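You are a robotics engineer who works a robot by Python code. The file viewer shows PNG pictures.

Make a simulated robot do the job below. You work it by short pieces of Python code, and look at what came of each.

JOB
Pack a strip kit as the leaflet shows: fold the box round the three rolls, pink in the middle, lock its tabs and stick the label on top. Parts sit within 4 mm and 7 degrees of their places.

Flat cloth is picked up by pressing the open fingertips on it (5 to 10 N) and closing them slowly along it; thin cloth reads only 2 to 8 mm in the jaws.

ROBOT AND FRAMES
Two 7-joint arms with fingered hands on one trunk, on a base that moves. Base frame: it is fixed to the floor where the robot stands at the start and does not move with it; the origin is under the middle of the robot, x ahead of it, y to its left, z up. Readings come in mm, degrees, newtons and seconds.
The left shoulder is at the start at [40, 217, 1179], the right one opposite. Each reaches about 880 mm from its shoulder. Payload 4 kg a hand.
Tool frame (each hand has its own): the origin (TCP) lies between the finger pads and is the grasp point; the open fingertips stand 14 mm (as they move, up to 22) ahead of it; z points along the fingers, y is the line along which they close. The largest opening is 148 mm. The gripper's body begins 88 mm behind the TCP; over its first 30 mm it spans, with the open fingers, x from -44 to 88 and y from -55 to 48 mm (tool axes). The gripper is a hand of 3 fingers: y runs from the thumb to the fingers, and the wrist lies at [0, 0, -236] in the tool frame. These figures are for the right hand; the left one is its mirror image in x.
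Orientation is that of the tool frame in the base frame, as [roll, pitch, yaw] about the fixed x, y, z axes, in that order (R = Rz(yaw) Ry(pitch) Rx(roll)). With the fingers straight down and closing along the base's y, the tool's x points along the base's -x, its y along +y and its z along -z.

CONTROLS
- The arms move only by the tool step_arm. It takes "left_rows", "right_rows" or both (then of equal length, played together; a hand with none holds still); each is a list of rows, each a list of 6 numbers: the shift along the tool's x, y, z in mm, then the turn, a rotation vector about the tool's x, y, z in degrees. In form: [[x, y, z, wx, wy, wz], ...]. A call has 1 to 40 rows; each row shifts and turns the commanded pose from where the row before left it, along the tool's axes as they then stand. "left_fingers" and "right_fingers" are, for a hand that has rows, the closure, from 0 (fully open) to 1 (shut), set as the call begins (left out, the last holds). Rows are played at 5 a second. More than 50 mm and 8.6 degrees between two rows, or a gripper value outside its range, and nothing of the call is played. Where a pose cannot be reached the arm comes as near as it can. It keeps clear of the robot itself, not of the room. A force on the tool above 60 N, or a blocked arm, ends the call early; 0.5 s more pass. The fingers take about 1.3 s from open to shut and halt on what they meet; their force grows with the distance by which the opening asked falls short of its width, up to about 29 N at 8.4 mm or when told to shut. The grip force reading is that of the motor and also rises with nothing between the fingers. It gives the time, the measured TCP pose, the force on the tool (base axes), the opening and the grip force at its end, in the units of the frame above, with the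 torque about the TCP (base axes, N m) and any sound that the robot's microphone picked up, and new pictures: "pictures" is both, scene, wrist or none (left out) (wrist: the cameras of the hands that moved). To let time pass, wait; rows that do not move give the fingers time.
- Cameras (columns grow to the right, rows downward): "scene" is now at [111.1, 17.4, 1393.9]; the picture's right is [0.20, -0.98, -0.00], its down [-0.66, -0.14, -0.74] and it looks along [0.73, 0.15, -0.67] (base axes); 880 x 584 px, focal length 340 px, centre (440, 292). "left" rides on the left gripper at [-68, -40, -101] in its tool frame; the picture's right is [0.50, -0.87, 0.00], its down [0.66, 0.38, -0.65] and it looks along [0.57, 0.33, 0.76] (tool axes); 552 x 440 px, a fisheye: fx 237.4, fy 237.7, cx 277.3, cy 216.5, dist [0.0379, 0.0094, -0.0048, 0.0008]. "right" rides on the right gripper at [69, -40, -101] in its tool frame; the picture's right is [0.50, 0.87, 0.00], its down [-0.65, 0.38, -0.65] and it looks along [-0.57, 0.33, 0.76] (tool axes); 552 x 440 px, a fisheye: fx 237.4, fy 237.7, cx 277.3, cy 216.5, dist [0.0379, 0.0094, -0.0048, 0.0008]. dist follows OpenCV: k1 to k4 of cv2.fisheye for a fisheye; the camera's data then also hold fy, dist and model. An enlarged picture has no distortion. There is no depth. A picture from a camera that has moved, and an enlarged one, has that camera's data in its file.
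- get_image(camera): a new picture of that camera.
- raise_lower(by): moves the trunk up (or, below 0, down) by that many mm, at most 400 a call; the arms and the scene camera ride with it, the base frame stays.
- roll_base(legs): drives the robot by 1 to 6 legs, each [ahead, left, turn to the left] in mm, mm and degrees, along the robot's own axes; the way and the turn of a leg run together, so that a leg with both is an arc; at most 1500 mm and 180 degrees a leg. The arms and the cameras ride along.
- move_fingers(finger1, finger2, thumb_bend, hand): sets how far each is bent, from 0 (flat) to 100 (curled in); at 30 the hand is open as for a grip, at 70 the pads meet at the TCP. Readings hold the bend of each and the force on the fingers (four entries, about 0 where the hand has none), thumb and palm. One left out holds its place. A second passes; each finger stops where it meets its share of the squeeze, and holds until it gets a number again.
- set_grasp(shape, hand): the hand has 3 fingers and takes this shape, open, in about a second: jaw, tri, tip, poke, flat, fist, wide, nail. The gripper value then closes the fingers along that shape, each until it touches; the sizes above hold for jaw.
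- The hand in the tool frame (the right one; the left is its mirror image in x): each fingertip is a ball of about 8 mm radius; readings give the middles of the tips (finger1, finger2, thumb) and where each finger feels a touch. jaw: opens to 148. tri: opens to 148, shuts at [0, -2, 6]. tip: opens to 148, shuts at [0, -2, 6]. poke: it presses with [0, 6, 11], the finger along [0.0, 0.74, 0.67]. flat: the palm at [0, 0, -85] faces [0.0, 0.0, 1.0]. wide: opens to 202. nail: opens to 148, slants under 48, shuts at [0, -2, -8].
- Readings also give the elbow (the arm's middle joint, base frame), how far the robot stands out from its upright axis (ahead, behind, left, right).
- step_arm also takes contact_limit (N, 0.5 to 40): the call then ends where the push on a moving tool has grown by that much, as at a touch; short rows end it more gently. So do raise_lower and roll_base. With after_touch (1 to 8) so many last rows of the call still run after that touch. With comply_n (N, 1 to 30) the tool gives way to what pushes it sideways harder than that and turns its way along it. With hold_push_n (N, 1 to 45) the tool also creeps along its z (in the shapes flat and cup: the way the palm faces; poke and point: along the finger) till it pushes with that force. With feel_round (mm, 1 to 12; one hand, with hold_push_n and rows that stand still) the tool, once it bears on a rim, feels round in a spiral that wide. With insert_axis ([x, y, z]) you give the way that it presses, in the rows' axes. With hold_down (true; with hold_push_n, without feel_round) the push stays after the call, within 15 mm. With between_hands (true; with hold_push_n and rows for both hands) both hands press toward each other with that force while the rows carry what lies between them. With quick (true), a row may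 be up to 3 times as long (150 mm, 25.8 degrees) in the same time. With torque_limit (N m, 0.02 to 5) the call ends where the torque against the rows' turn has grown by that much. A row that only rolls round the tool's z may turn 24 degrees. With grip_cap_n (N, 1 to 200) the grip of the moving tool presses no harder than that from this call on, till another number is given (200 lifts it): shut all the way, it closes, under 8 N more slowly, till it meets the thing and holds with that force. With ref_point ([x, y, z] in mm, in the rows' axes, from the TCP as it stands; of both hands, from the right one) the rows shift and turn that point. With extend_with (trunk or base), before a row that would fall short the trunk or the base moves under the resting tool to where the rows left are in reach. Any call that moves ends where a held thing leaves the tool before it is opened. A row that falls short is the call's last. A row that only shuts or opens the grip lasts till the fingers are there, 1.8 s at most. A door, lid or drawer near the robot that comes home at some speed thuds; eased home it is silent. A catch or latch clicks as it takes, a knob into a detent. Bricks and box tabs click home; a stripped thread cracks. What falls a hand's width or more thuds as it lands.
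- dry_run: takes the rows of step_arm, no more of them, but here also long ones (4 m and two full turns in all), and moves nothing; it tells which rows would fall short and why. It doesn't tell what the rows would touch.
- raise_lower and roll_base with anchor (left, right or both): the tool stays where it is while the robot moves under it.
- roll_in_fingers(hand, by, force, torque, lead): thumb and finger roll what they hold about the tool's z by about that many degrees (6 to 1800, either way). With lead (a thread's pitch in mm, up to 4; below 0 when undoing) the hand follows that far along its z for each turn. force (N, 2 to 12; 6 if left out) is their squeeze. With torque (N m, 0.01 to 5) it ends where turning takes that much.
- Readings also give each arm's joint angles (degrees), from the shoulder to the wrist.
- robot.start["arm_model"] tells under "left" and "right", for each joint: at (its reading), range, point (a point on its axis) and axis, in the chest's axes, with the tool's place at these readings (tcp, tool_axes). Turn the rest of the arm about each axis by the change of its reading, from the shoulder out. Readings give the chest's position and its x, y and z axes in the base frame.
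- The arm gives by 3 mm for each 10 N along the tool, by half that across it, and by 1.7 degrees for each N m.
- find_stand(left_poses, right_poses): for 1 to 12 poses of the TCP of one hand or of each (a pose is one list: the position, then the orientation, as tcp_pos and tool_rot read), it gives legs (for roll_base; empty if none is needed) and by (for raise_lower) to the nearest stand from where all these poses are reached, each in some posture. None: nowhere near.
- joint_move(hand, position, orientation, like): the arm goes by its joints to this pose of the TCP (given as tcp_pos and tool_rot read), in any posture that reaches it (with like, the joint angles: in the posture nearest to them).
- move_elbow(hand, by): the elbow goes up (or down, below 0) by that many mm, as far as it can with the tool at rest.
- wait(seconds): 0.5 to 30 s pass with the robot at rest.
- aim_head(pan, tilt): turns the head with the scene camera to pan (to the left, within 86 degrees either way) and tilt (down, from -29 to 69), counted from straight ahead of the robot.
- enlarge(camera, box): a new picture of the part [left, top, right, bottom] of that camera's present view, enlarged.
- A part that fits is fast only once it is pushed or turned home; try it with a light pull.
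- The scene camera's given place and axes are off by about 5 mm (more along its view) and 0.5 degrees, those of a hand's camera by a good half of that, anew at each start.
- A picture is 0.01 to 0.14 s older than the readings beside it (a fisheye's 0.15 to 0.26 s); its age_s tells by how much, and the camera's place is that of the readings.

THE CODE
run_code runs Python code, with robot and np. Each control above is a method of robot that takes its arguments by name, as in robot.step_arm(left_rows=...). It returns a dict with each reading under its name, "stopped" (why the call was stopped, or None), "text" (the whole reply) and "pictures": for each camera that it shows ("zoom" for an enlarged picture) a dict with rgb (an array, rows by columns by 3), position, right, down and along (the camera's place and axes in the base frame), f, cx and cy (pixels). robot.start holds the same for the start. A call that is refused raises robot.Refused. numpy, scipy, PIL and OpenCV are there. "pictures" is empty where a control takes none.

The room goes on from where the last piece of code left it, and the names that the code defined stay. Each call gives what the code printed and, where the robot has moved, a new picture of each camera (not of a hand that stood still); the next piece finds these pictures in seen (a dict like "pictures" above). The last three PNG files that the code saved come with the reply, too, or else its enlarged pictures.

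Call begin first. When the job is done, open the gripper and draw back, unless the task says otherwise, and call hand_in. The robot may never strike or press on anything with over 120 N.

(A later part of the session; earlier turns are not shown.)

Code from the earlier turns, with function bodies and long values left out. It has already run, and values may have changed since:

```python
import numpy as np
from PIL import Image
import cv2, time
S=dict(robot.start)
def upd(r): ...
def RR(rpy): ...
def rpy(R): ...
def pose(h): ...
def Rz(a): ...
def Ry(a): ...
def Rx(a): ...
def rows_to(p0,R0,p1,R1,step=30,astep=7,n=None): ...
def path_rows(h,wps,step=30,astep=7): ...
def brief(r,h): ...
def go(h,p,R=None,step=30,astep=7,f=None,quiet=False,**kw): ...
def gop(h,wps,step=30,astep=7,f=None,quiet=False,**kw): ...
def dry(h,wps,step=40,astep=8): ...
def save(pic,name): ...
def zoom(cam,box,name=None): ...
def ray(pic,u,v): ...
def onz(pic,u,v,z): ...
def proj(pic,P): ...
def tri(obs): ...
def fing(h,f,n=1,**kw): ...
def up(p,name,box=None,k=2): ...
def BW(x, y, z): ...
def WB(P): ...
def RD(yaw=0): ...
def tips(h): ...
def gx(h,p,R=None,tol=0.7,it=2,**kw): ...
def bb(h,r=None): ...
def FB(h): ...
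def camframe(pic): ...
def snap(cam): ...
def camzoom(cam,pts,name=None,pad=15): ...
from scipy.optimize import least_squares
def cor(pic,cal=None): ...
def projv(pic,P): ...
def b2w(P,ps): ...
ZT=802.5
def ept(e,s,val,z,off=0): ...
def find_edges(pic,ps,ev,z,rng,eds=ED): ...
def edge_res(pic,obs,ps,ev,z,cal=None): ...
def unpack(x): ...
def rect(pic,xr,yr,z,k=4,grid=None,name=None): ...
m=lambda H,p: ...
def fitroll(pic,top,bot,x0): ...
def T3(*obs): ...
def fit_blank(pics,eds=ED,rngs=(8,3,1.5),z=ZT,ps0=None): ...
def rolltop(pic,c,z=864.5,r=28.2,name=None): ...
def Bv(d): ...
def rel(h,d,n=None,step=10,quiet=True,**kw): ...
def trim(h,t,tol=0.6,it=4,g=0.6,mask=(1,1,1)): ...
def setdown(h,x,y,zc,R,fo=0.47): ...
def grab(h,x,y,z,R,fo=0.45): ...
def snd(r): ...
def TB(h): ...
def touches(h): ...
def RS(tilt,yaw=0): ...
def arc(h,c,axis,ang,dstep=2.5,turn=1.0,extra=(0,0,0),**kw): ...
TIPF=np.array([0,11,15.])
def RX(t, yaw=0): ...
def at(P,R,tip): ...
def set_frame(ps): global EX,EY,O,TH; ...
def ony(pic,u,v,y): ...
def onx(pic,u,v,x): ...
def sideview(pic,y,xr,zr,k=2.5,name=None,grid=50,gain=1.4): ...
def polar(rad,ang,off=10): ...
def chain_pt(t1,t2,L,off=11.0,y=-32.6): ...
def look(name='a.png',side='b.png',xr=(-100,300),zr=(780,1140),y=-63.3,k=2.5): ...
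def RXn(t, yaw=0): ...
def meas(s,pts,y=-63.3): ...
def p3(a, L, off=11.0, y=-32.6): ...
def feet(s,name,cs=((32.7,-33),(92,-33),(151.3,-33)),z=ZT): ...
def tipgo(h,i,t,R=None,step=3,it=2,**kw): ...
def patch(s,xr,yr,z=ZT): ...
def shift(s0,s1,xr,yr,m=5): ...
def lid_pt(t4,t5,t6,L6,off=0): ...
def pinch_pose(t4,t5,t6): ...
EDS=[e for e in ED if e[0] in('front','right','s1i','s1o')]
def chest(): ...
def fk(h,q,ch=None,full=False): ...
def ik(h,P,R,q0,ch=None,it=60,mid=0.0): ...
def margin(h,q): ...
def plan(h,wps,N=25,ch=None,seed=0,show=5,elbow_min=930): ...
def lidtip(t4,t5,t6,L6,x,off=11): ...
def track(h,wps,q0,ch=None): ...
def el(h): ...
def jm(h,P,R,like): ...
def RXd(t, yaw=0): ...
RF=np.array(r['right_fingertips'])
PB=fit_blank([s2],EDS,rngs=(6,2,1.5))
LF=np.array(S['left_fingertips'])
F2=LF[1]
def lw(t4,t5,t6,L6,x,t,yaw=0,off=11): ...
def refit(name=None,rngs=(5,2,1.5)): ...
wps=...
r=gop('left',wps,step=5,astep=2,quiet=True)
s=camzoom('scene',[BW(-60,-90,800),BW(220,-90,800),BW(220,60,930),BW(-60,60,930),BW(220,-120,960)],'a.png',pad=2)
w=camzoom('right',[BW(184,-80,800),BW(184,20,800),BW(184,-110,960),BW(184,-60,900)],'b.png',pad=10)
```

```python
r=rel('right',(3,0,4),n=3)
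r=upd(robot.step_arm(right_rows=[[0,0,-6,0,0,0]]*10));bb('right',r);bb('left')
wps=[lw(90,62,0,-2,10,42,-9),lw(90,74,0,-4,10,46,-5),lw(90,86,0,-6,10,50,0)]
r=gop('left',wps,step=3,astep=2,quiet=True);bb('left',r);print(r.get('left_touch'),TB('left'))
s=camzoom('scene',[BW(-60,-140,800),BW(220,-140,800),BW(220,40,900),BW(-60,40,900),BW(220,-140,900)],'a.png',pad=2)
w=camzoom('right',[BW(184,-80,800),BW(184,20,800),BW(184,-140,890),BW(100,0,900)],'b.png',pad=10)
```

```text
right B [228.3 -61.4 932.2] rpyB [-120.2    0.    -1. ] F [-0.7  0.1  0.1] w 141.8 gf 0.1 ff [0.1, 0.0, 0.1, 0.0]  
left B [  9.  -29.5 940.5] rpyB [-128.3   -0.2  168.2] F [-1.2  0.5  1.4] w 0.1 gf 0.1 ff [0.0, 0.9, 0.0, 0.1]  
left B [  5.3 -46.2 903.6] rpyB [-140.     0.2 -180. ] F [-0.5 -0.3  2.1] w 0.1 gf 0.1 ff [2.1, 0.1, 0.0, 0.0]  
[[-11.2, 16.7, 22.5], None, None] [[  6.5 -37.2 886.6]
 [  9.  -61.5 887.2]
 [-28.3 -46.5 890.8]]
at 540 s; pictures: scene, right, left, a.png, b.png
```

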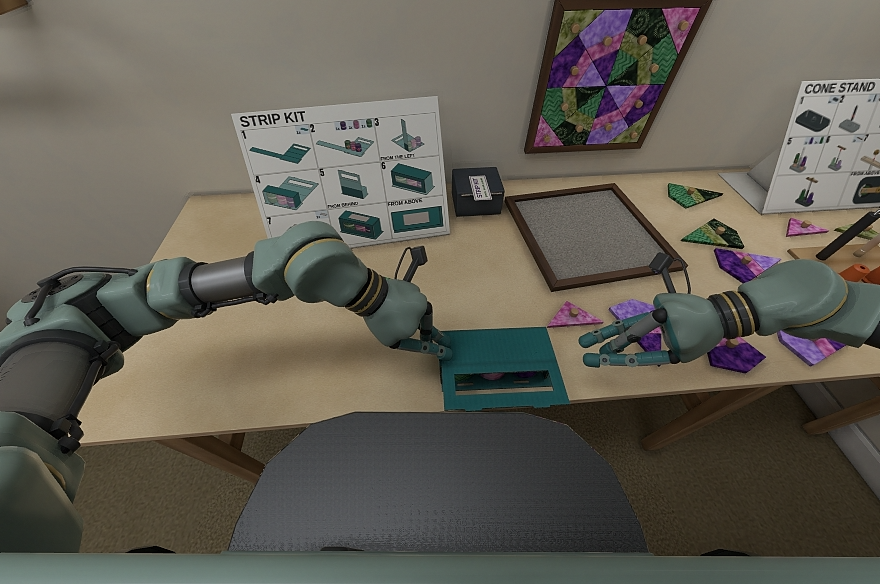

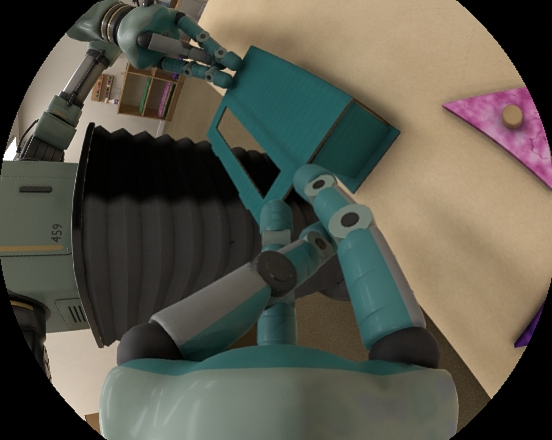

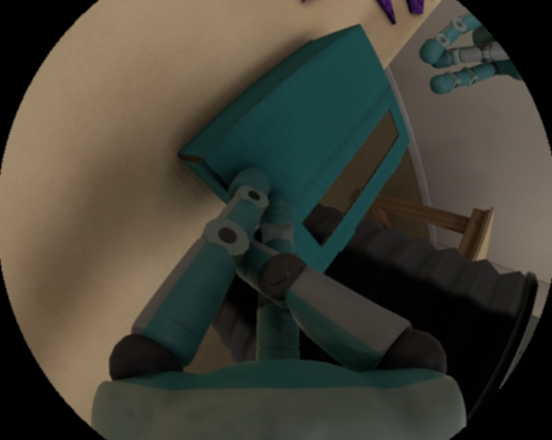

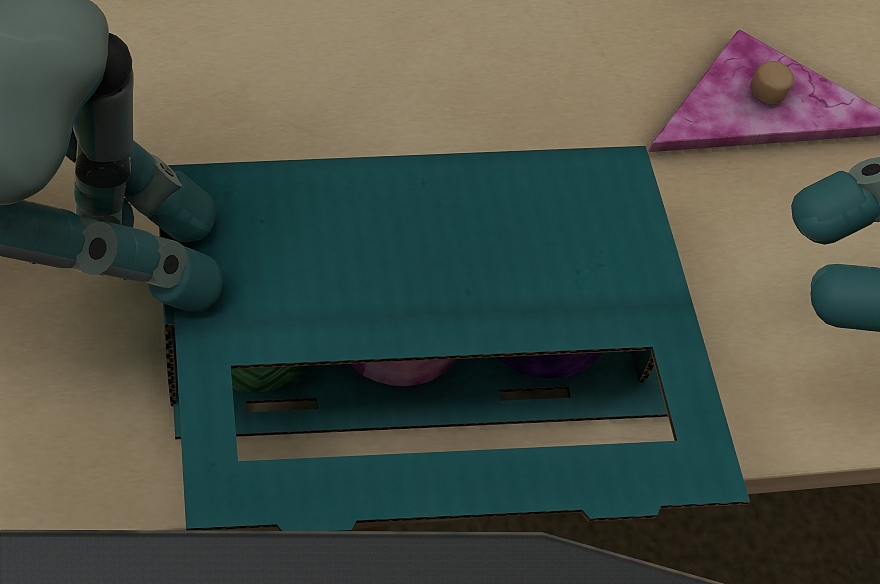

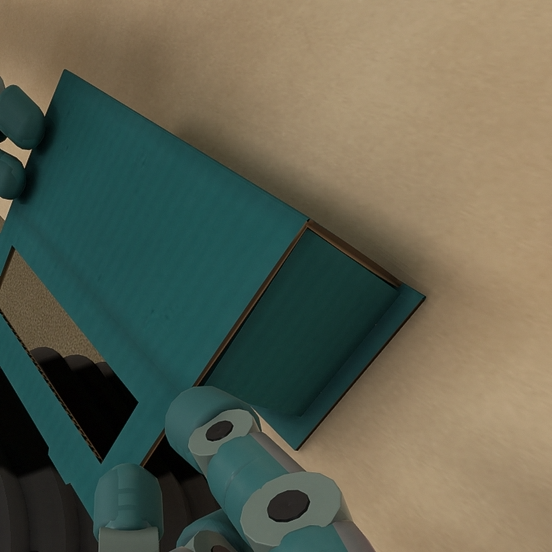

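```python
def fitpts(obs):
    def f(x): return np.concatenate([(projv(cor(p),b2w([P],x))[0]-uv)*np.linalg.norm(BW(*P)-p['position'])/p['f'] for p,P,uv in obs])
    s_=least_squares(f,np.zeros(3));print('pose',np.round(s_.x,2).tolist(),'res',s_.fun);return s_.x
PB=fitpts([(s,(28.5,-63.6,ZT),(246,402)),(s,(56.3,-69,ZT),(319,408)),(s,(128.5,-63.6,ZT),(500,390)),(s,(156.3,-69,ZT),(571,397)),(w,(195.3,0.5,ZT),(424,296)),(w,(195.3,-76.7,ZT),(297,447))])
set_frame(PB)
print('H5 R',T3((s,646,146),(w,308,219)),'H5 L',onx(w,65,69,0))
wps=[at((200,-4,935),RXd(45),RF[1]),at((105,-5,905),RXd(50),RF[1]),at((105,-5,893),RXd(50),RF[1])]
dry('right',wps);print(TB('left'))
```

```text
pose [-2.39, -7.18, 3.36] res [ 0.7 -0.9  0.3  0.6  0.  -0.9  0.7  0.2 -1.2 -0.4 -0.3 -0.3]
H5 R (array([184.7,   0. , 874.9]), array([0.3, 0.3])) H5 L [  0.    0.6 874.9]
every row is in reach
right fingertips at the last pose, as now bent (base frame): [[672.0, -125.0, 892.0], [644.0, -131.0, 894.0], [672.0, -159.0, 897.0]]
[[  7.1 -30.5 886.6]
 [  8.2 -54.9 887.2]
 [-28.2 -37.8 890.8]]
at 540 s; pictures: scene
```

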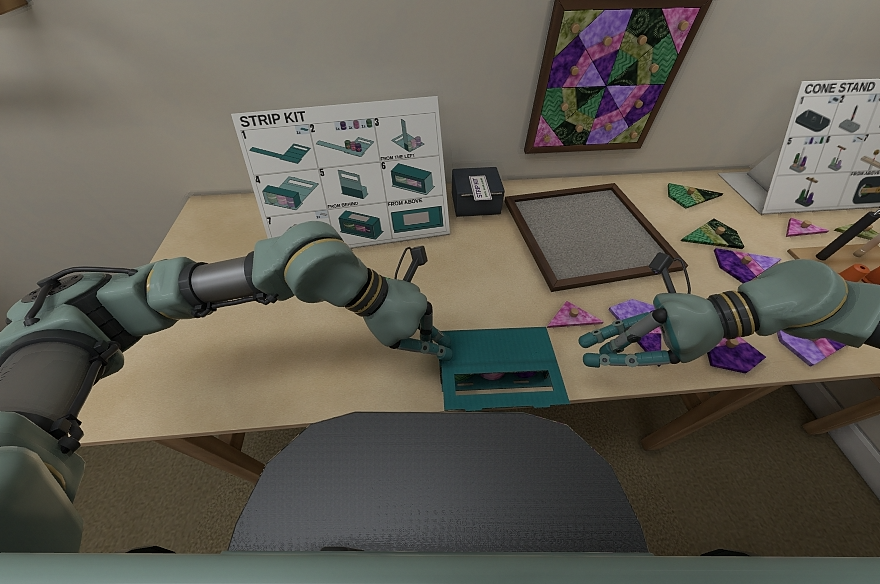

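```python
r=gop('right',wps,step=15,quiet=True);tipgo('right',1,(105,-5.5,892));bb('right',r);print(TB('right'))
r=rel('right',(0,0,-12),n=12,contact_limit=3,quiet=False);print(TB('right'),r['right_finger forces'])
r=upd(robot.step_arm(right_rows=[[0]*6]*6,hold_push_n=6,hold_down=True,insert_axis=list(map(float,pose('right')[1].T@[0,0,-1]))));bb('right',r);print(TB('right'),r.get('right_touch'))
r=rel('left',(-3,3,30),n=12,quiet=False);bb('right')
s=camzoom('scene',[BW(-60,-140,800),BW(220,-140,800),BW(220,40,900),BW(-60,40,900),BW(220,-140,930)],'a.png',pad=2)
w=camzoom('left',[BW(0,-80,800),BW(0,20,800),BW(0,-140,900),BW(100,0,900)],'b.png',pad=10)
```

```text
right B [108.9   9.6 908.4] rpyB [-140.1    0.2    0.1] F [-0.   0.   0.7] w 141.8 gf 0.1 ff [0.0, 0.0, 0.0, 0.2]  
[[110.1  23.  889.7]
 [105.4  -5.5 891.5]
 [141.5   9.9 894.9]]
right B [108.7   9.6 903. ] rpyB [-140.1    0.3    0.1] F [-0.2 -0.6  0.4] w 141.8 gf 0.2 ff [0.1, 0.8, 0.1, 0.0] STOP stopped in row 10 (right hand): the force on the tool changed by as much as was asked; the commanded pose now lies on the row's line, as far along as the tool got 
[[109.9  22.9 884.3]
 [104.2  -5.6 886.7]
 [141.4   9.8 889.5]] [0.1, 0.8, 0.1, 0.0, 0.0, 0.1]
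right B [109.2   9.6 900.4] rpyB [-140.     0.1   -0. ] F [ 0.7 -0.3  5.3] w 141.8 gf 0.1 ff [0.0, 4.5, 0.1, 0.0]  
[[110.4  23.  881.7]
 [104.2  -3.6 886.1]
 [141.8   9.9 886.9]] [None, [-12.1, 11.8, 22.6], None]
left B [ -0.6 -34.3 936. ] rpyB [-140.     0.4  176.7] F [0.9 0.5 0.5] w 0.0 gf 0.1 ff [0.0, 0.0, 0.0, 0.1]  
right B [108.6   9.4 903.6] rpyB [-139.9    0.1    0.1] F [-0.6  0.4  7. ] w 141.8 gf 0.1 ff [0.0, 7.0, 0.0, 0.0]
at 552 s; pictures: scene, right, left, a.png, b.png
```

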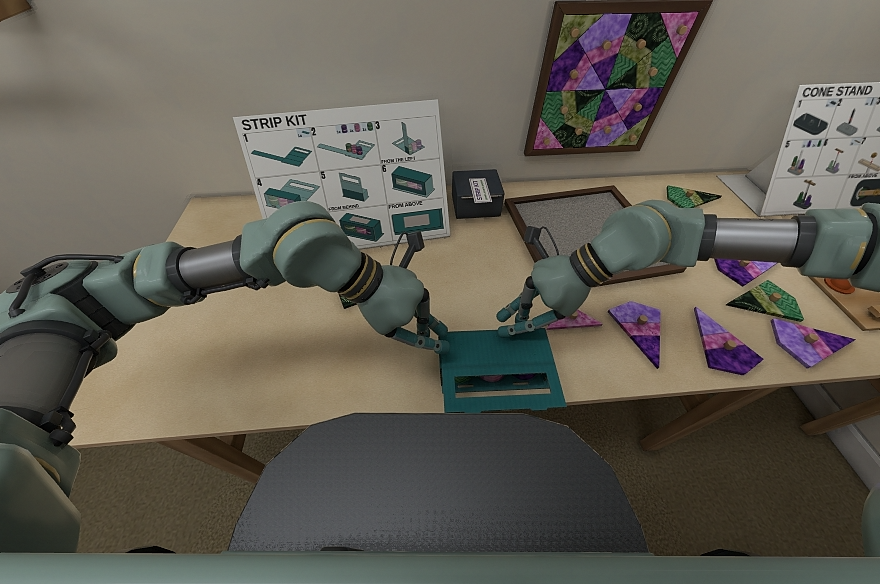

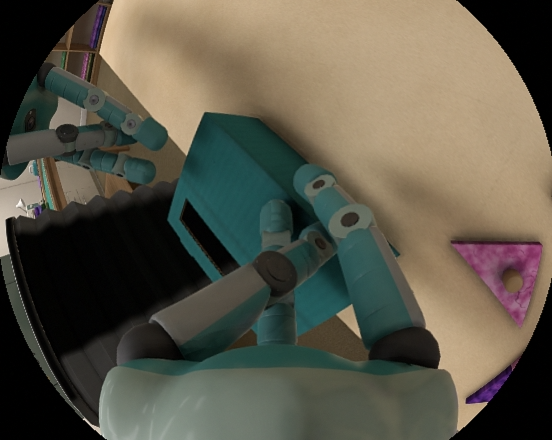

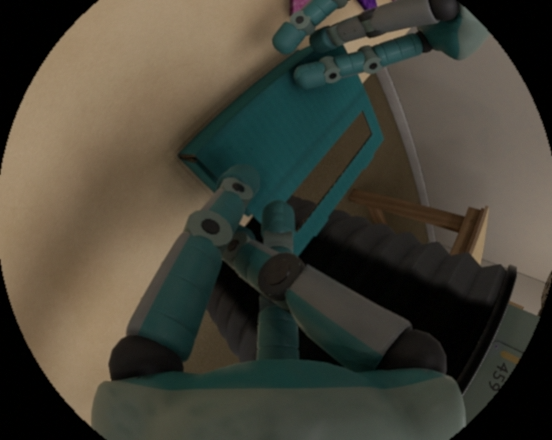

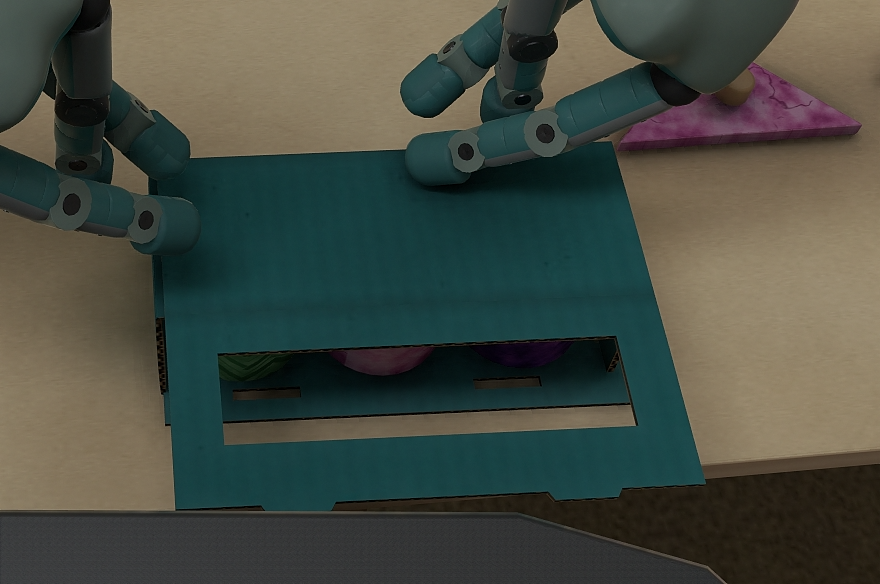

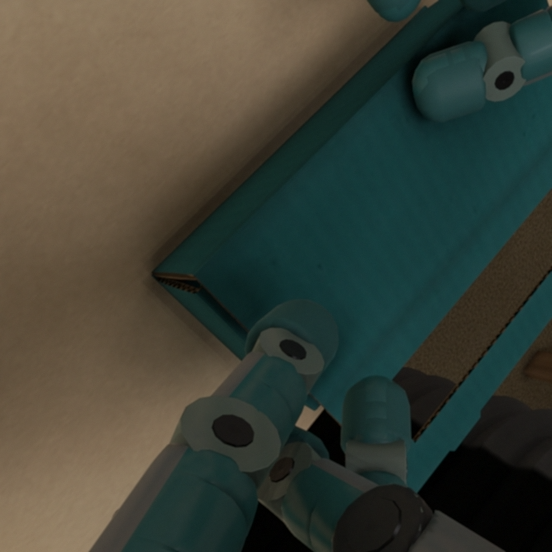

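```python
print('end R',ony(s,705,485,-137.6),onx(s,705,485,184),'end L',ony(s,175,510,-137.6),'H5R',onx(s,612,142,184))
PB=fitpts([(s,(28.5,-63.6,ZT),(233,391)),(s,(56.3,-69,ZT),(301,398)),(s,(128.5,-63.6,ZT),(474,380)),(s,(156.3,-69,ZT),(541,386))])
print(TB('right'),S.get('right_touch'))
LF=np.array(S['left_fingertips']);F1=LF[0];print(LF)
def fw(t5,a,L6,t=42,yaw=35,x=92,off=9.5): return at(lidtip(90,t5,a+90-t5,L6,x,off),RX(t,yaw),F1)
pre=[at((40,-100,930),RX(48,20),F1),at((92,-133,915),RX(48,35),F1)]
path=[fw(90,0,66,48),fw(90,20,63,46),fw(90,40,60.5,44),fw(88,60,58,42),fw(86.5,75,56,42),fw(86.5,88,54,42)]
dry('left',pre+path)
o=track('left',pre+path,S['left_joint angles']);print([(k,np.round(q)) for k,q in o][-1])
for p_,R_ in path[::2]: print('wrist',WB(p_+R_@[0,0,-236]),'cam',WB(p_+R_@[-68,-40,-101]),'thumb',WB(p_+R_@LF[2]),'f2',WB(p_+R_@LF[1]))
p_,R_=pose('right');print('right palm',WB(p_+R_@[0,0,-110]))
```

```text
end R [ 182.1 -137.6  876.5] [ 184.  -136.   871.7] end L [  -1.4 -137.6  878.2] H5R [184.    2.2 875.9]
pose [-1.0, -0.78, 0.18] res [-0.2 -0.3  0.1  0.6 -0.4 -0.8  0.5  0.5]
[[109.8  22.8 884.9]
 [105.8  -5.1 887.8]
 [141.3   9.7 890. ]] [None, [-15.4, 14.3, 22.5], None]
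[[-12.2  12.5  14.5]
 [ 15.4   7.7  14.9]
 [  0.4  34.  -11.8]]
left hand would fall short: row 3, 4, 5 (row 3: joint 4 at its end (1 is at the shoulder); short by 26.0 mm and 7.0 degrees; another posture of the arm reaches the last pose; with extend_with the robot looks for a place from which the rows are in reach)
left fingertips at the last pose, as now bent (base frame): [[573.0, -149.0, 824.0], [561.0, -173.0, 828.0], [539.0, -140.0, 826.0]]
(False, array([  77.,   25.,  -93.,  142., -162.,   87.,   35.]))
wrist [ -30.7 -233.1 1078.6] cam [  28.6 -108.5 1005.1] thumb [  71.7 -161.9  889.3] f2 [ 111.  -152.7  887. ]
wrist [ -41.5 -227.1 1026. ] cam [ 21.8 -99.8 961. ] thumb [  71.5 -148.5  845.8] f2 [ 110.8 -139.3  846.2]
wrist [ -46.6 -201.8 1004. ] cam [ 18.5 -73.2 943.3] thumb [  71.4 -119.6  828.7] f2 [ 110.7 -110.4  830.3]
right palm [179.5   9.6 987.7]
at 552 s; pictures: scene
```

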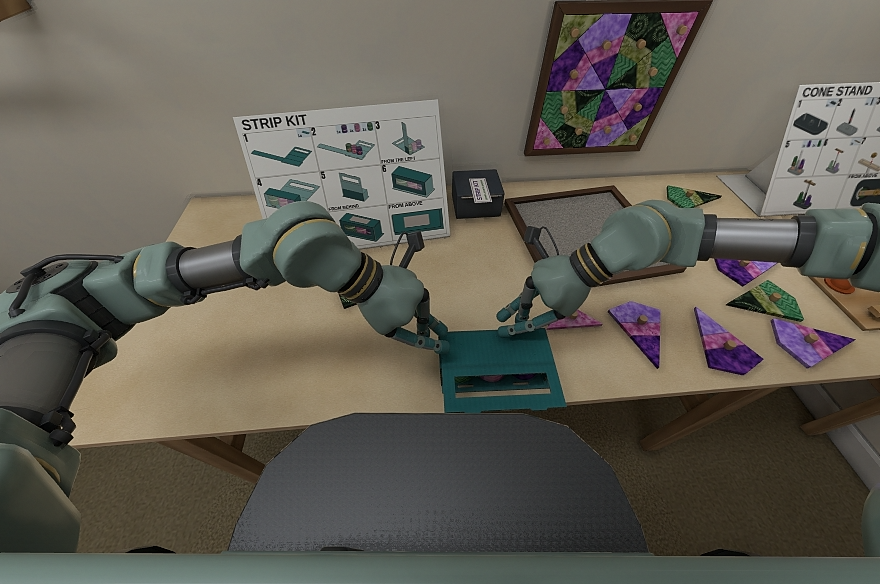

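```python
r=rel('left',(-20,0,15),n=3)
r=upd(robot.roll_base(legs=[[-120,0,0]],anchor='right'));bb('right',r);bb('left');print(TB('right'),r.get('right_touch'),r['robot x, y, heading'])
upd(robot.aim_head(pan=-8,tilt=50))
s=camzoom('scene',[BW(-60,-140,800),BW(220,-140,800),BW(220,40,900),BW(-60,40,900),BW(220,-140,930)],'a.png',pad=2)
dry('left',pre+path)
```

```text
right B [109.    8.7 904.5] rpyB [-139.9    0.2   -0. ] F [-0.4  1.   5.7] w 141.8 gf 0.1 ff [0.0, 5.4, 0.0, 0.1]  
left B [ -24.4 -155.3  950.5] rpyB [-140.     0.3  176.6] F [0.3 0.6 0.2] w 0.0 gf 0.0 ff [0.0, 0.1, 0.1, 0.0]  
[[110.2  22.  885.8]
 [105.5  -7.8 888.4]
 [141.6   8.9 890.9]] [None, [-17.9, 13.7, 23.0], None] [104.3, -201.6, 19.2]
every row is in reach
left fingertips at the last pose, as now bent (base frame): [[573.0, -146.0, 825.0], [561.0, -171.0, 828.0], [539.0, -138.0, 826.0]]
at 558 s; pictures: scene, left, a.png
```

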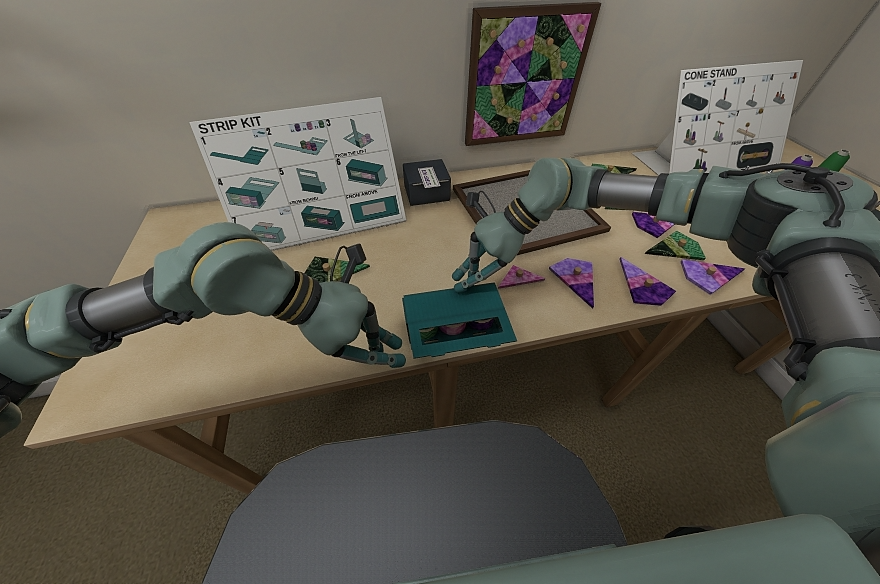

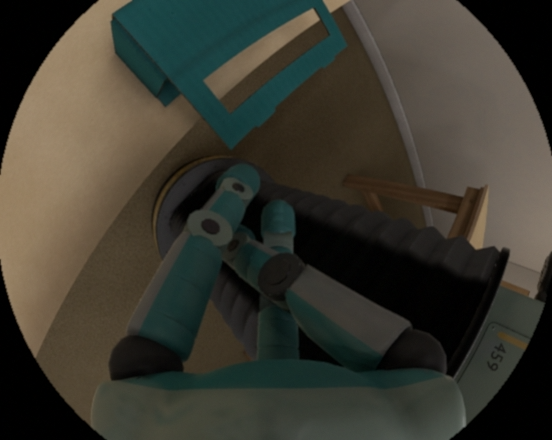

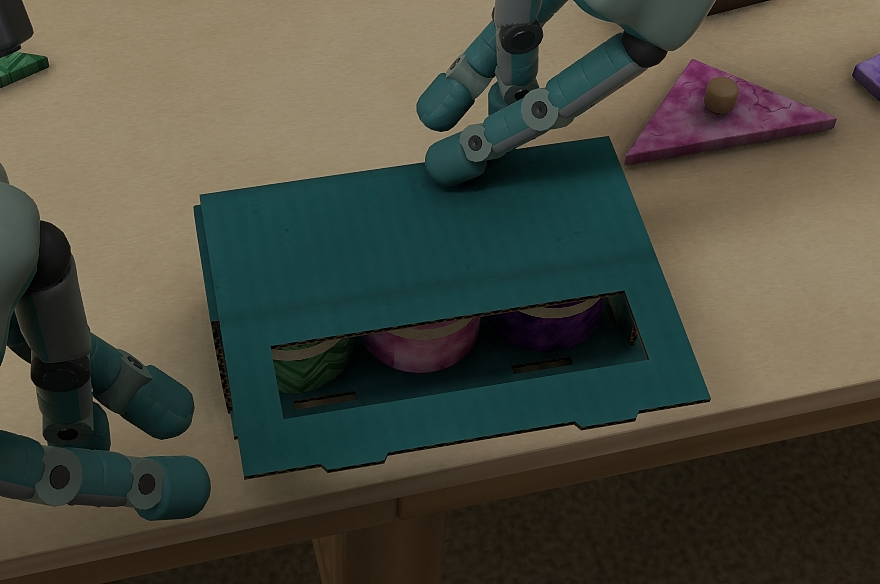

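```python
PB=fitpts([(s,(28.5,-63.6,ZT),(294,402)),(s,(56.3,-69,ZT),(356,399)),(s,(128.5,-63.6,ZT),(512,368)),(s,(156.3,-69,ZT),(572,364))]);set_frame(PB)
print('end R',ony(s,710,400,-137.6),'end L',ony(s,244,476,-137.6),'H5R',onx(s,609,137,184),'H5L',ony(s,201,195,1.0))
pre=[at((92,-133,925),RX(48,35),F1),at((92,-132.5,895),RX(48,35),F1)]
r=gop('left',pre,step=15,quiet=True);tipgo('left',0,(92,-132.5,892));bb('left',r);print(TB('left'))
path=[fw(90,0,66,48),fw(90,10,64.5,47),fw(90,20,63,46),fw(90,30,61.7,45),fw(90,40,60.5,44),fw(89,50,59,43),fw(88,60,58,42),fw(86.5,70,56.5,42)]
r=gop('left',path,step=3,astep=2,quiet=True);bb('left',r);print(TB('left'),r.get('left_touch'));bb('right')
s=camzoom('scene',[BW(-30,-100,800),BW(220,-100,800),BW(220,20,890),BW(-30,20,890)],'a.png',pad=2)
w=camzoom('left',[BW(0,-100,800),BW(0,-60,880),BW(90,-100,800),BW(90,-60,880)],'b.png',pad=10)
```

```text
pose [0.1, -0.48, -0.05] res [-0.4 -0.5  0.3  0.9 -0.5 -1.2  0.6  0.7]
end R [ 184.4 -137.6  872.6] end L [  -0.1 -137.6  874.8] H5R [184.   -0.9 877.5] H5L [  0.8   1.  876.2]
left B [  99.4 -142.5  910.4] rpyB [-138.    -0.1 -144.8] F [-0.4 -0.6  0. ] w 0.0 gf 0.0 ff [0.1, 0.1, 0.0, 0.1]  
[[  92.7 -132.3  891.2]
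 [ 111.7 -152.7  894.2]
 [  72.5 -162.   896.4]]
left B [  95.8 -105.8  849.5] rpyB [-132.2    0.1 -145. ] F [-0.6 -1.  -0.2] w 0.0 gf 0.0 ff [1.7, 0.0, 0.0, 0.0]  
[[  87.8  -92.   829. ]
 [ 109.5 -115.   833.8]
 [  70.2 -124.2  832.2]] [[-20.6, 11.9, 24.4], None, None]
right B [109.4  10.6 901.6] rpyB [-140.    0.   -0.] F [0.6 1.  7.7] w 141.8 gf 0.1 ff [0.0, 8.1, 0.0, 0.0]
at 571 s; pictures: scene, left, a.png, b.png
```

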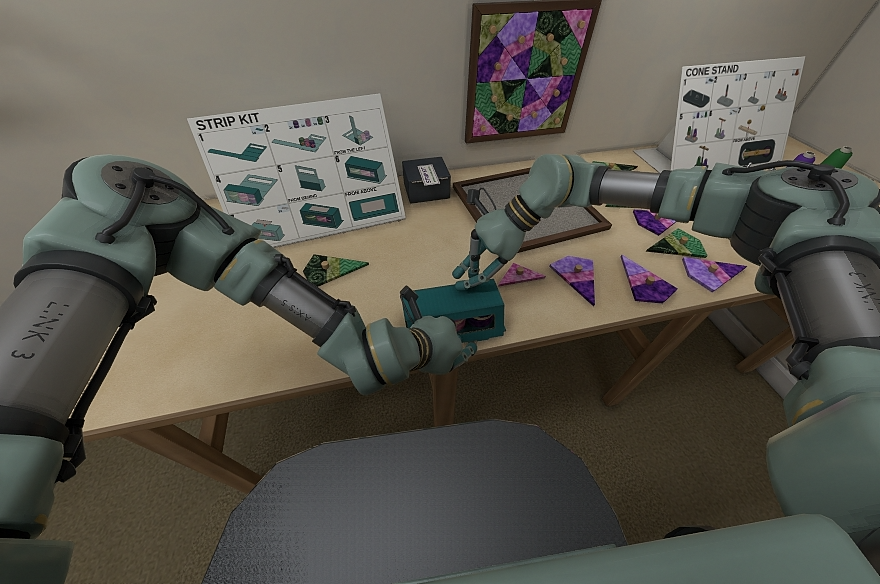

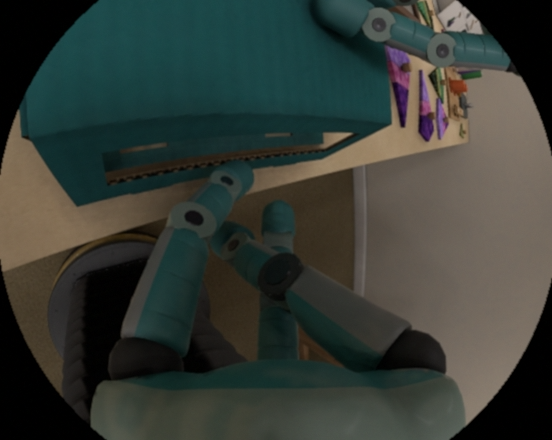

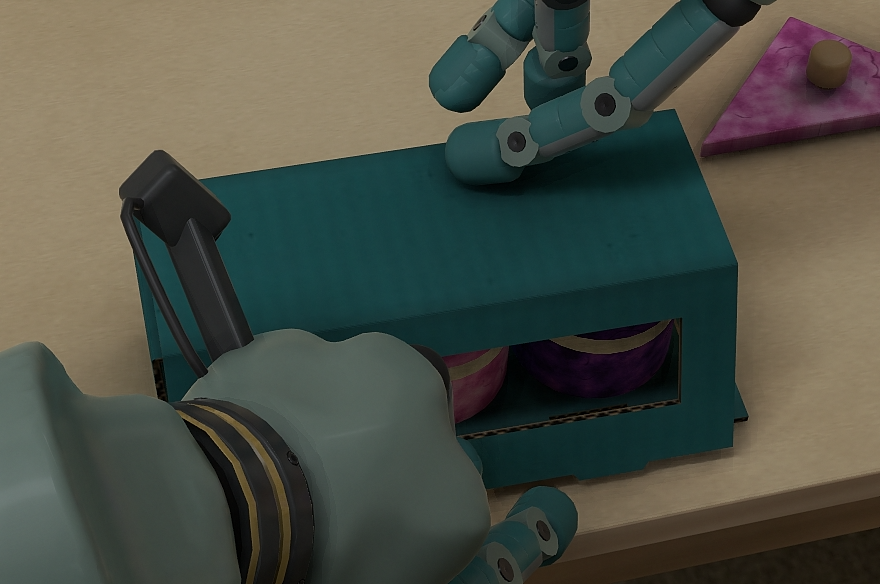

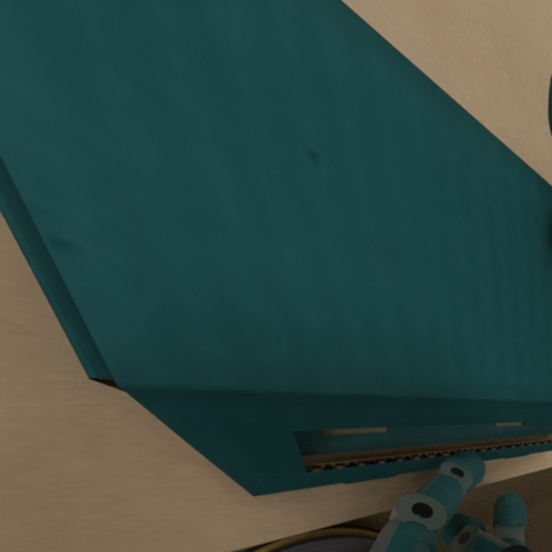

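```python
print('H6R',ony(s,737,264,-67),'endR',onx(s,732,447,184),'H5R',ony(s,674,109,1.0))
print('H6L',onx(w,124,388,0),'endL',onx(w,254,495,0),'winL low',onx(w,306,467,17.5))
print('base FR',WB(onz(cor(s),748,417,ZT)))
p_,R_=pose('left');print('touch',WB(p_+R_@np.array(S['left_touch'][0])))
p_,R_=pose('right');print('touch R',WB(p_+R_@np.array(S['right_touch'][1])))
def xview(pic,x,yr,zr,k=6,name=None,gain=1.8):
    q=cor(pic);ys=np.arange(yr[0],yr[1],1/k);zs=np.arange(zr[1],zr[0],-1/k);Y,Z=np.meshgrid(ys,zs)
    P=b2w(np.c_[np.full(Y.size,x),Y.ravel(),Z.ravel()],np.zeros(3))
    uv=projv(q,P).reshape(*Y.shape,2).astype(np.float32)-0.5
    im=np.clip(cv2.remap(pic['rgb'],uv[...,0],uv[...,1],cv2.INTER_CUBIC).astype(float)*gain,0,255).astype(np.uint8)
    if name: Image.fromarray(im).save(name)
    return im
wr=camzoom('right',[BW(184,-100,800),BW(184,10,800),BW(184,-70,880),BW(184,10,880)],'a.png',pad=10)
```

```text
H6R [182.  -67.  881.4] endR [184.  -89.2 809.3] H5R [182.    1.  880.7]
H6L [  0.  -63.2 883.6] endL [  0.  -86.1 825.1] winL low [ 17.5 -76.2 911. ]
base FR [195.5 -74.5 802.5]
touch [ 92.3 -83.1 824.3]
touch R [106.4  -5.8 874.9]
at 571 s; pictures: a.png
```

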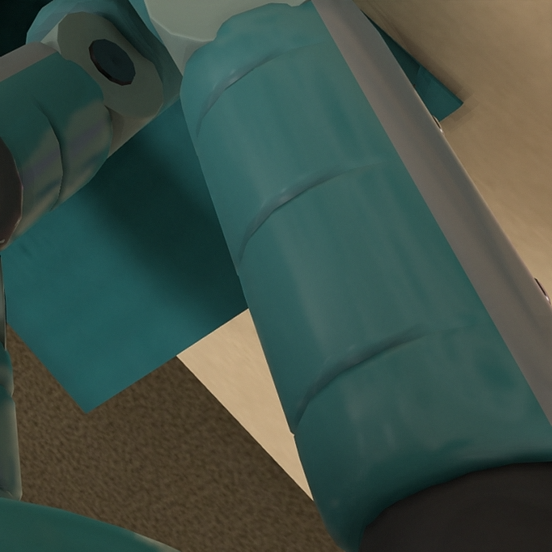

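```python
RP=[BW(120,-100,800),BW(215,-100,800),BW(215,20,890),BW(120,20,890)]
s0=camzoom('scene',RP,'a.png',pad=2)
r=upd(robot.step_arm(right_rows=[[0]*6]*6,hold_push_n=3,hold_down=True,insert_axis=list(map(float,pose('right')[1].T@[0,0,-1]))));bb('right',r)
r=rel('left',(0,3.5,2.5),n=5,quiet=False);print(TB('left'),r.get('left_touch'));bb('right')
s=camzoom('scene',RP,'b.png',pad=2)
```

```text
right B [109.    9.  904.2] rpyB [-140.     0.1    0.1] F [0.1 1.4 3.4] w 141.8 gf 0.0 ff [0.0, 3.3, 0.1, 0.0]  
left B [  96.5 -101.3  850.3] rpyB [-132.     0.1 -145.1] F [ 0.7 -1.9  0.8] w 141.8 gf 0.1 ff [1.4, 0.1, 0.0, 0.1]  
[[  90.3  -88.6  830.6]
 [ 110.1 -110.5  834.6]
 [  70.8 -119.6  832.9]] [[-19.1, 11.1, 23.6], None, None]
right B [109.4   8.7 903.7] rpyB [-140.     0.1    0.1] F [0.5 0.7 2.1] w 141.8 gf 0.1 ff [0.0, 2.9, 0.0, 0.0]
at 575 s; pictures: scene, left, a.png, b.png
```

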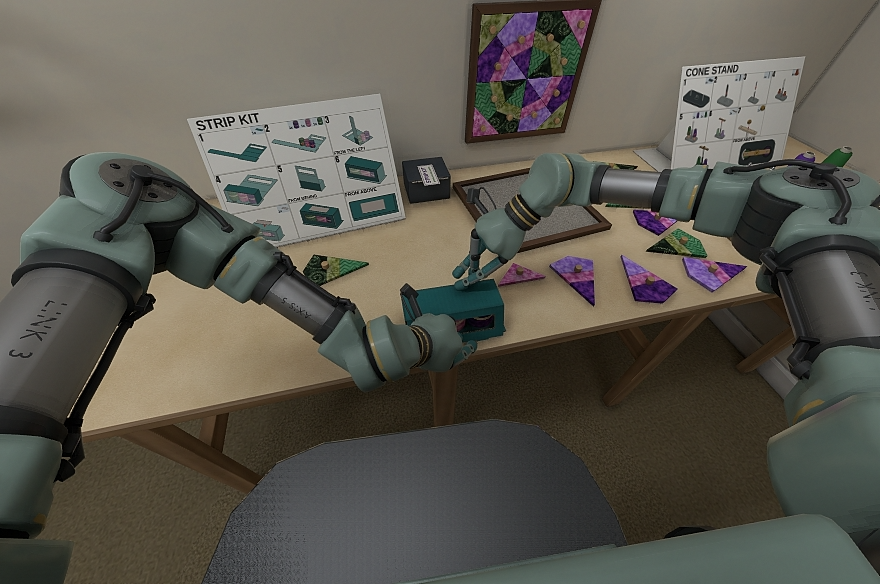

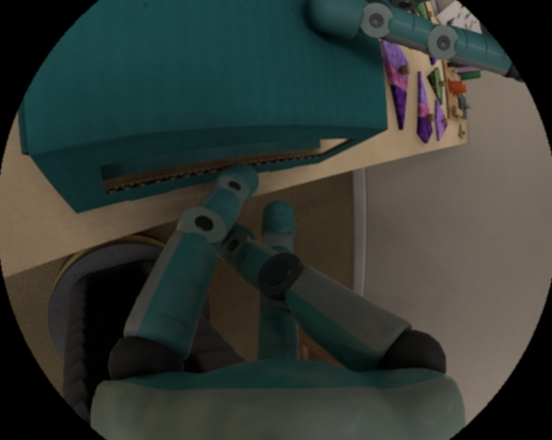

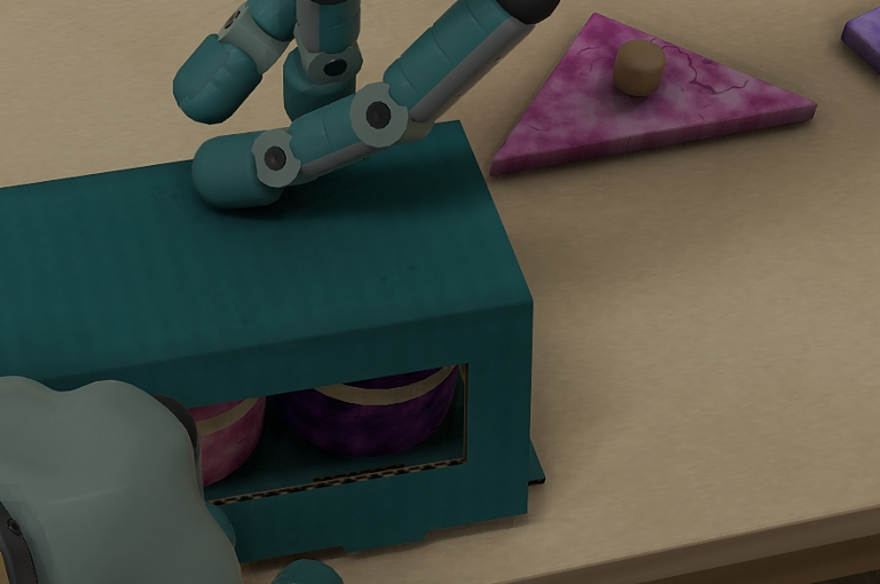

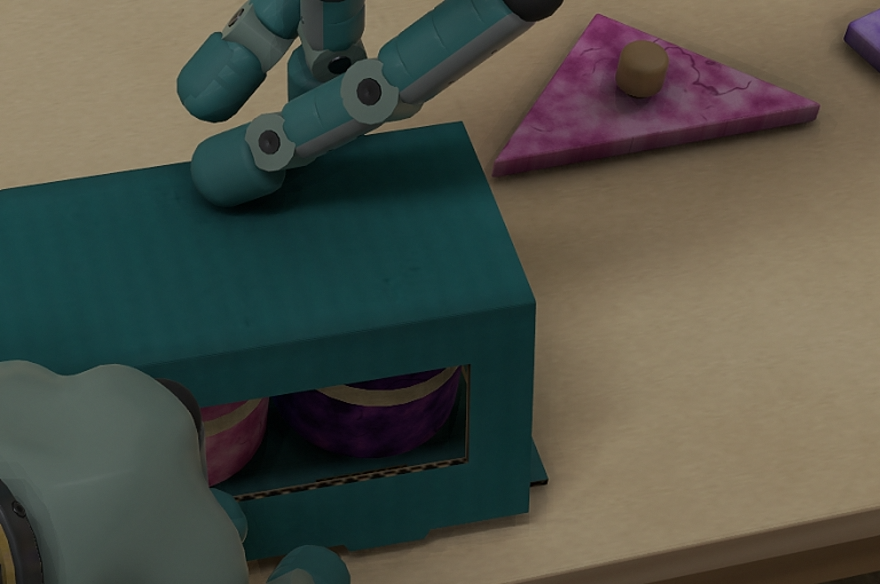

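```python
r=upd(robot.step_arm(right_rows=[[0]*6]*4,hold_push_n=4.5,hold_down=True,insert_axis=list(map(float,pose('right')[1].T@[0,0,-1]))))
r=gop('left',[fw(90,62,58),fw(90,50,60),fw(90,40,61,off=18)],step=3,astep=2,quiet=True);bb('left',r)
r=rel('left',(0,-20,20),n=4,quiet=False);bb('right');el('left')
s=camzoom('scene',[BW(-30,-130,800),BW(220,-130,800),BW(220,20,890),BW(-30,20,890)],'a.png',pad=2)
def fw2(t5,a,L6,t=38,yaw=88,x=92,off=9.3): return at(lidtip(90,t5,a+90-t5,L6,x,off),RX(t,yaw),TIPF)
path=[fw2(90,50,64,off=40),fw2(90,50,64),fw2(87,70,61),fw2(87,88,59)]
dry('left',path)
o=track('left',[pose('left')]+[(path[0][0],RX(40,y)) for y in(50,70)]+path,S['left_joint angles']);print([(k,np.round(q)) for k,q in o][-1])
```

```text
left B [  97.7 -137.5  868.5] rpyB [-132.     0.2 -145. ] F [ 0.9 -0.   0. ] w 0.0 gf 0.1 ff [0.1, 0.1, 0.0, 0.0]  
left B [  97.4 -155.7  887.7] rpyB [-132.     0.2 -145. ] F [0.2 0.  0.3] w 0.0 gf 0.1 ff [0.0, 0.1, 0.1, 0.0]  
right B [109.2   7.8 901.8] rpyB [-140.     0.3    0.1] F [-0.  -1.2  4.1] w 141.8 gf 0.1 ff [0.0, 4.2, 0.0, 0.0]  
left elbow [-238.9 -117.5 1194.1] [95.6, 5.6, -126.2, 133.0, 34.2, -74.9, -52.7]
every row is in reach
left fingertips at the last pose, as now bent (base frame): [[565.0, -135.0, 819.0], [577.0, -160.0, 823.0], [537.0, -158.0, 818.0]]
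(True, array([  73.,   -7., -112.,  107.,   71., -132.,  -12.]))
at 582 s; pictures: scene, left, a.png
```

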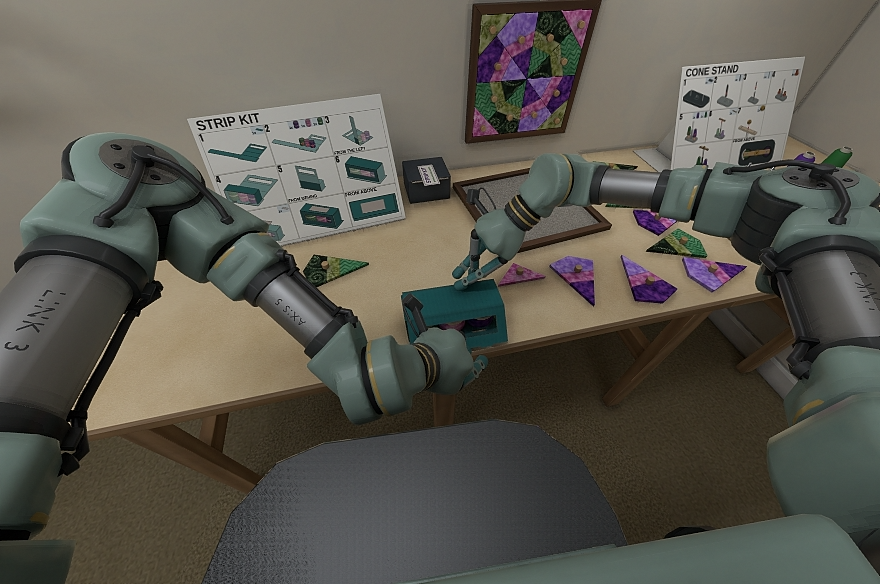

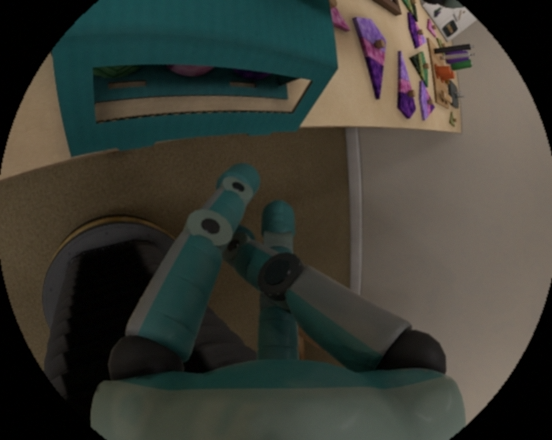

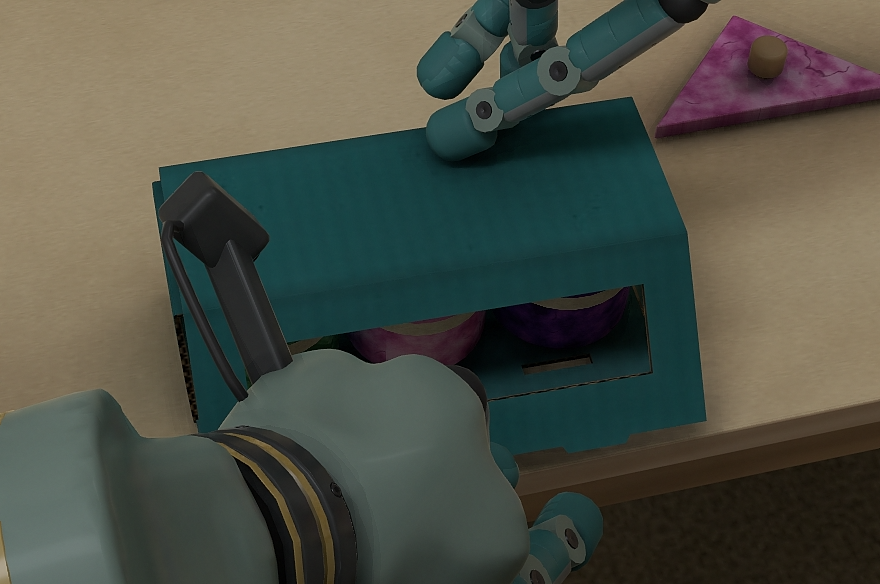

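```python
r=gop('left',[fw2(90,50,64,off=40)],step=8,astep=4,quiet=True);bb('left',r);el('left');bb('right');print(TB('left'))
robot.wait(seconds=0.5)
s=camzoom('scene',RP,'a.png',pad=2)
w=camzoom('left',[BW(-10,-120,800),BW(-10,-60,880),BW(200,-120,800),BW(200,-60,880)],'b.png',pad=10)
```

```text
left B [  91.4 -144.5  868.7] rpyB [-128.2    0.3  -92.3] F [-0.1 -0.9  0. ] w 0.0 gf 0.1 ff [0.0, 0.0, 0.1, 0.0]  
left elbow [ -90.7 -150.6 1136.8] [86.2, -17.6, -120.4, 117.8, 93.2, -138.7, 15.3]
right B [109.2   8.3 901.8] rpyB [-140.     0.3    0.1] F [1.3 0.2 6. ] w 141.8 gf 0.0 ff [0.0, 4.8, 0.0, 0.0]  
[[  79.2 -139.5  850.1]
 [ 107.  -138.2  853.4]
 [  90.5 -174.8  849.3]]
at 585 s; pictures: scene, left, a.png, b.png
```

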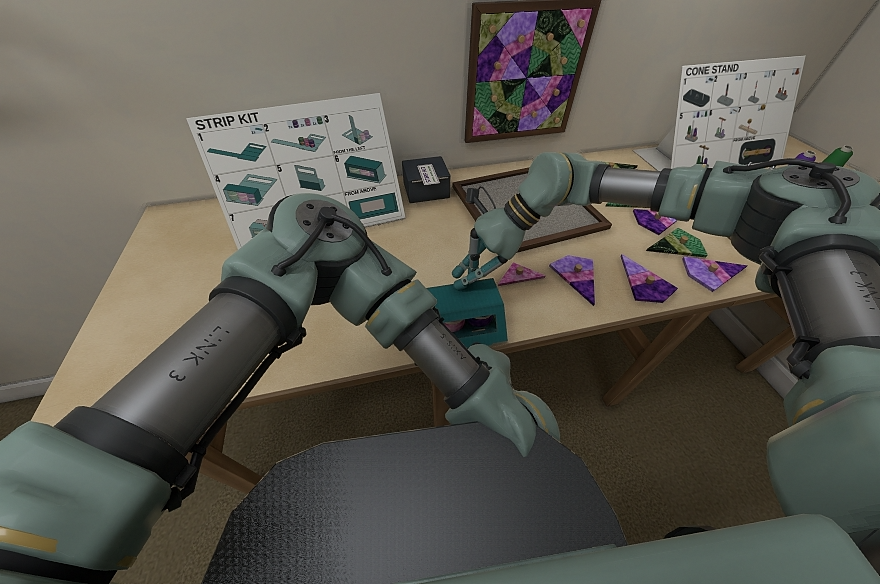

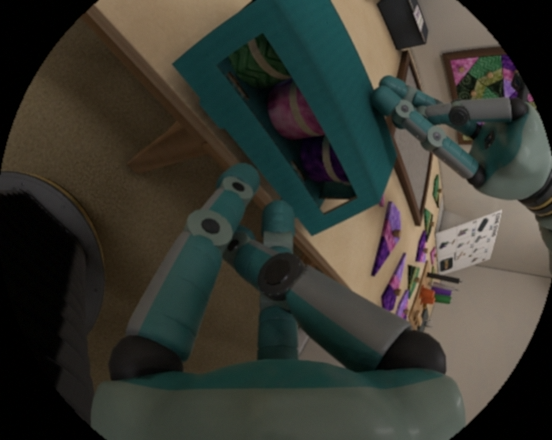

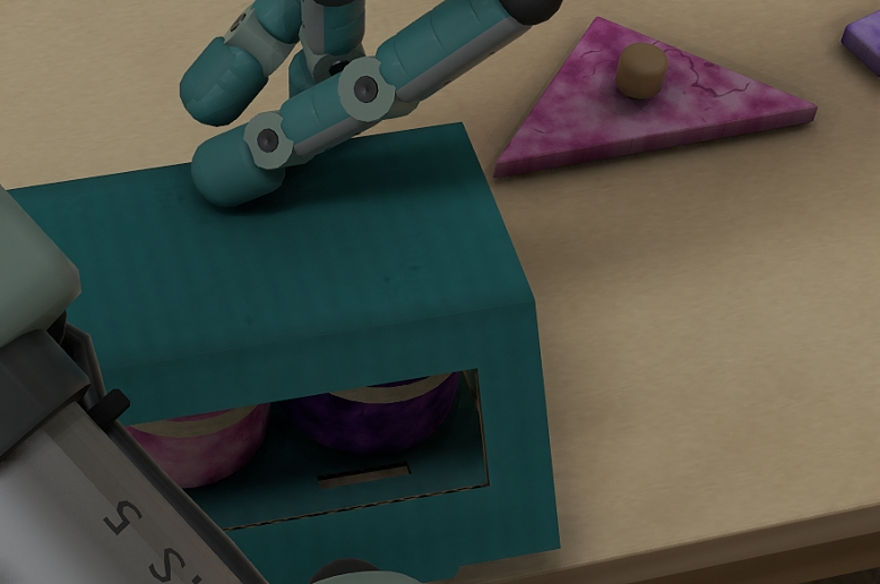

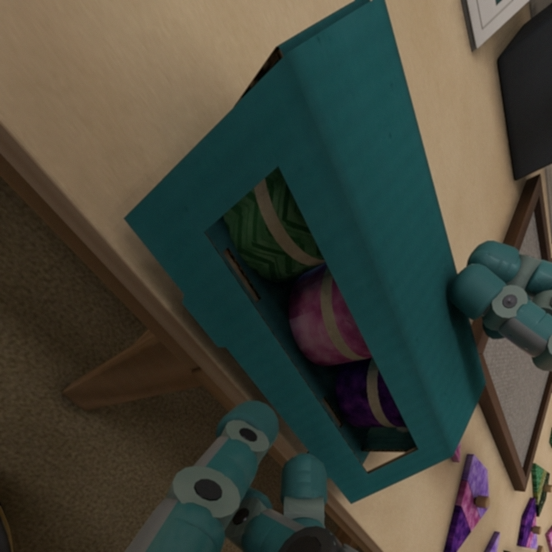

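```python
print('H5R',T3((s,462,122),(w,483,385)),'H6R',T3((s,535,298),(w,452,459)),'endR',T3((s,560,548),(w,352,502)))
print('slot2',WB(onz(cor(s),318,479,ZT)),WB(onz(cor(s),411,472,ZT)))
print('endL',onz(cor(w),125,218,823) is not None and WB(onz(cor(w),125,218,821)),'H6L',WB(onz(cor(w),287,55,876)),'H5L',WB(onz(cor(w),384,0,876)))
```

```text
H5R (array([184.7,   5.7, 874.1]), array([0.8, 0.8])) H6R (array([184.2, -63.6, 876.4]), array([0.8, 0.8])) endR (array([ 184.5, -109.3,  821.5]), array([0.5, 0.5]))
slot2 [128.  -62.4 802.5] [155.8 -65.3 802.5]
endL [  -2.6 -110.2  821. ] H6L [ -2.4 -63.2 876. ] H5L [ -1.5   5.  876. ]
at 585 s; pictures: none, as the robot has not moved
```

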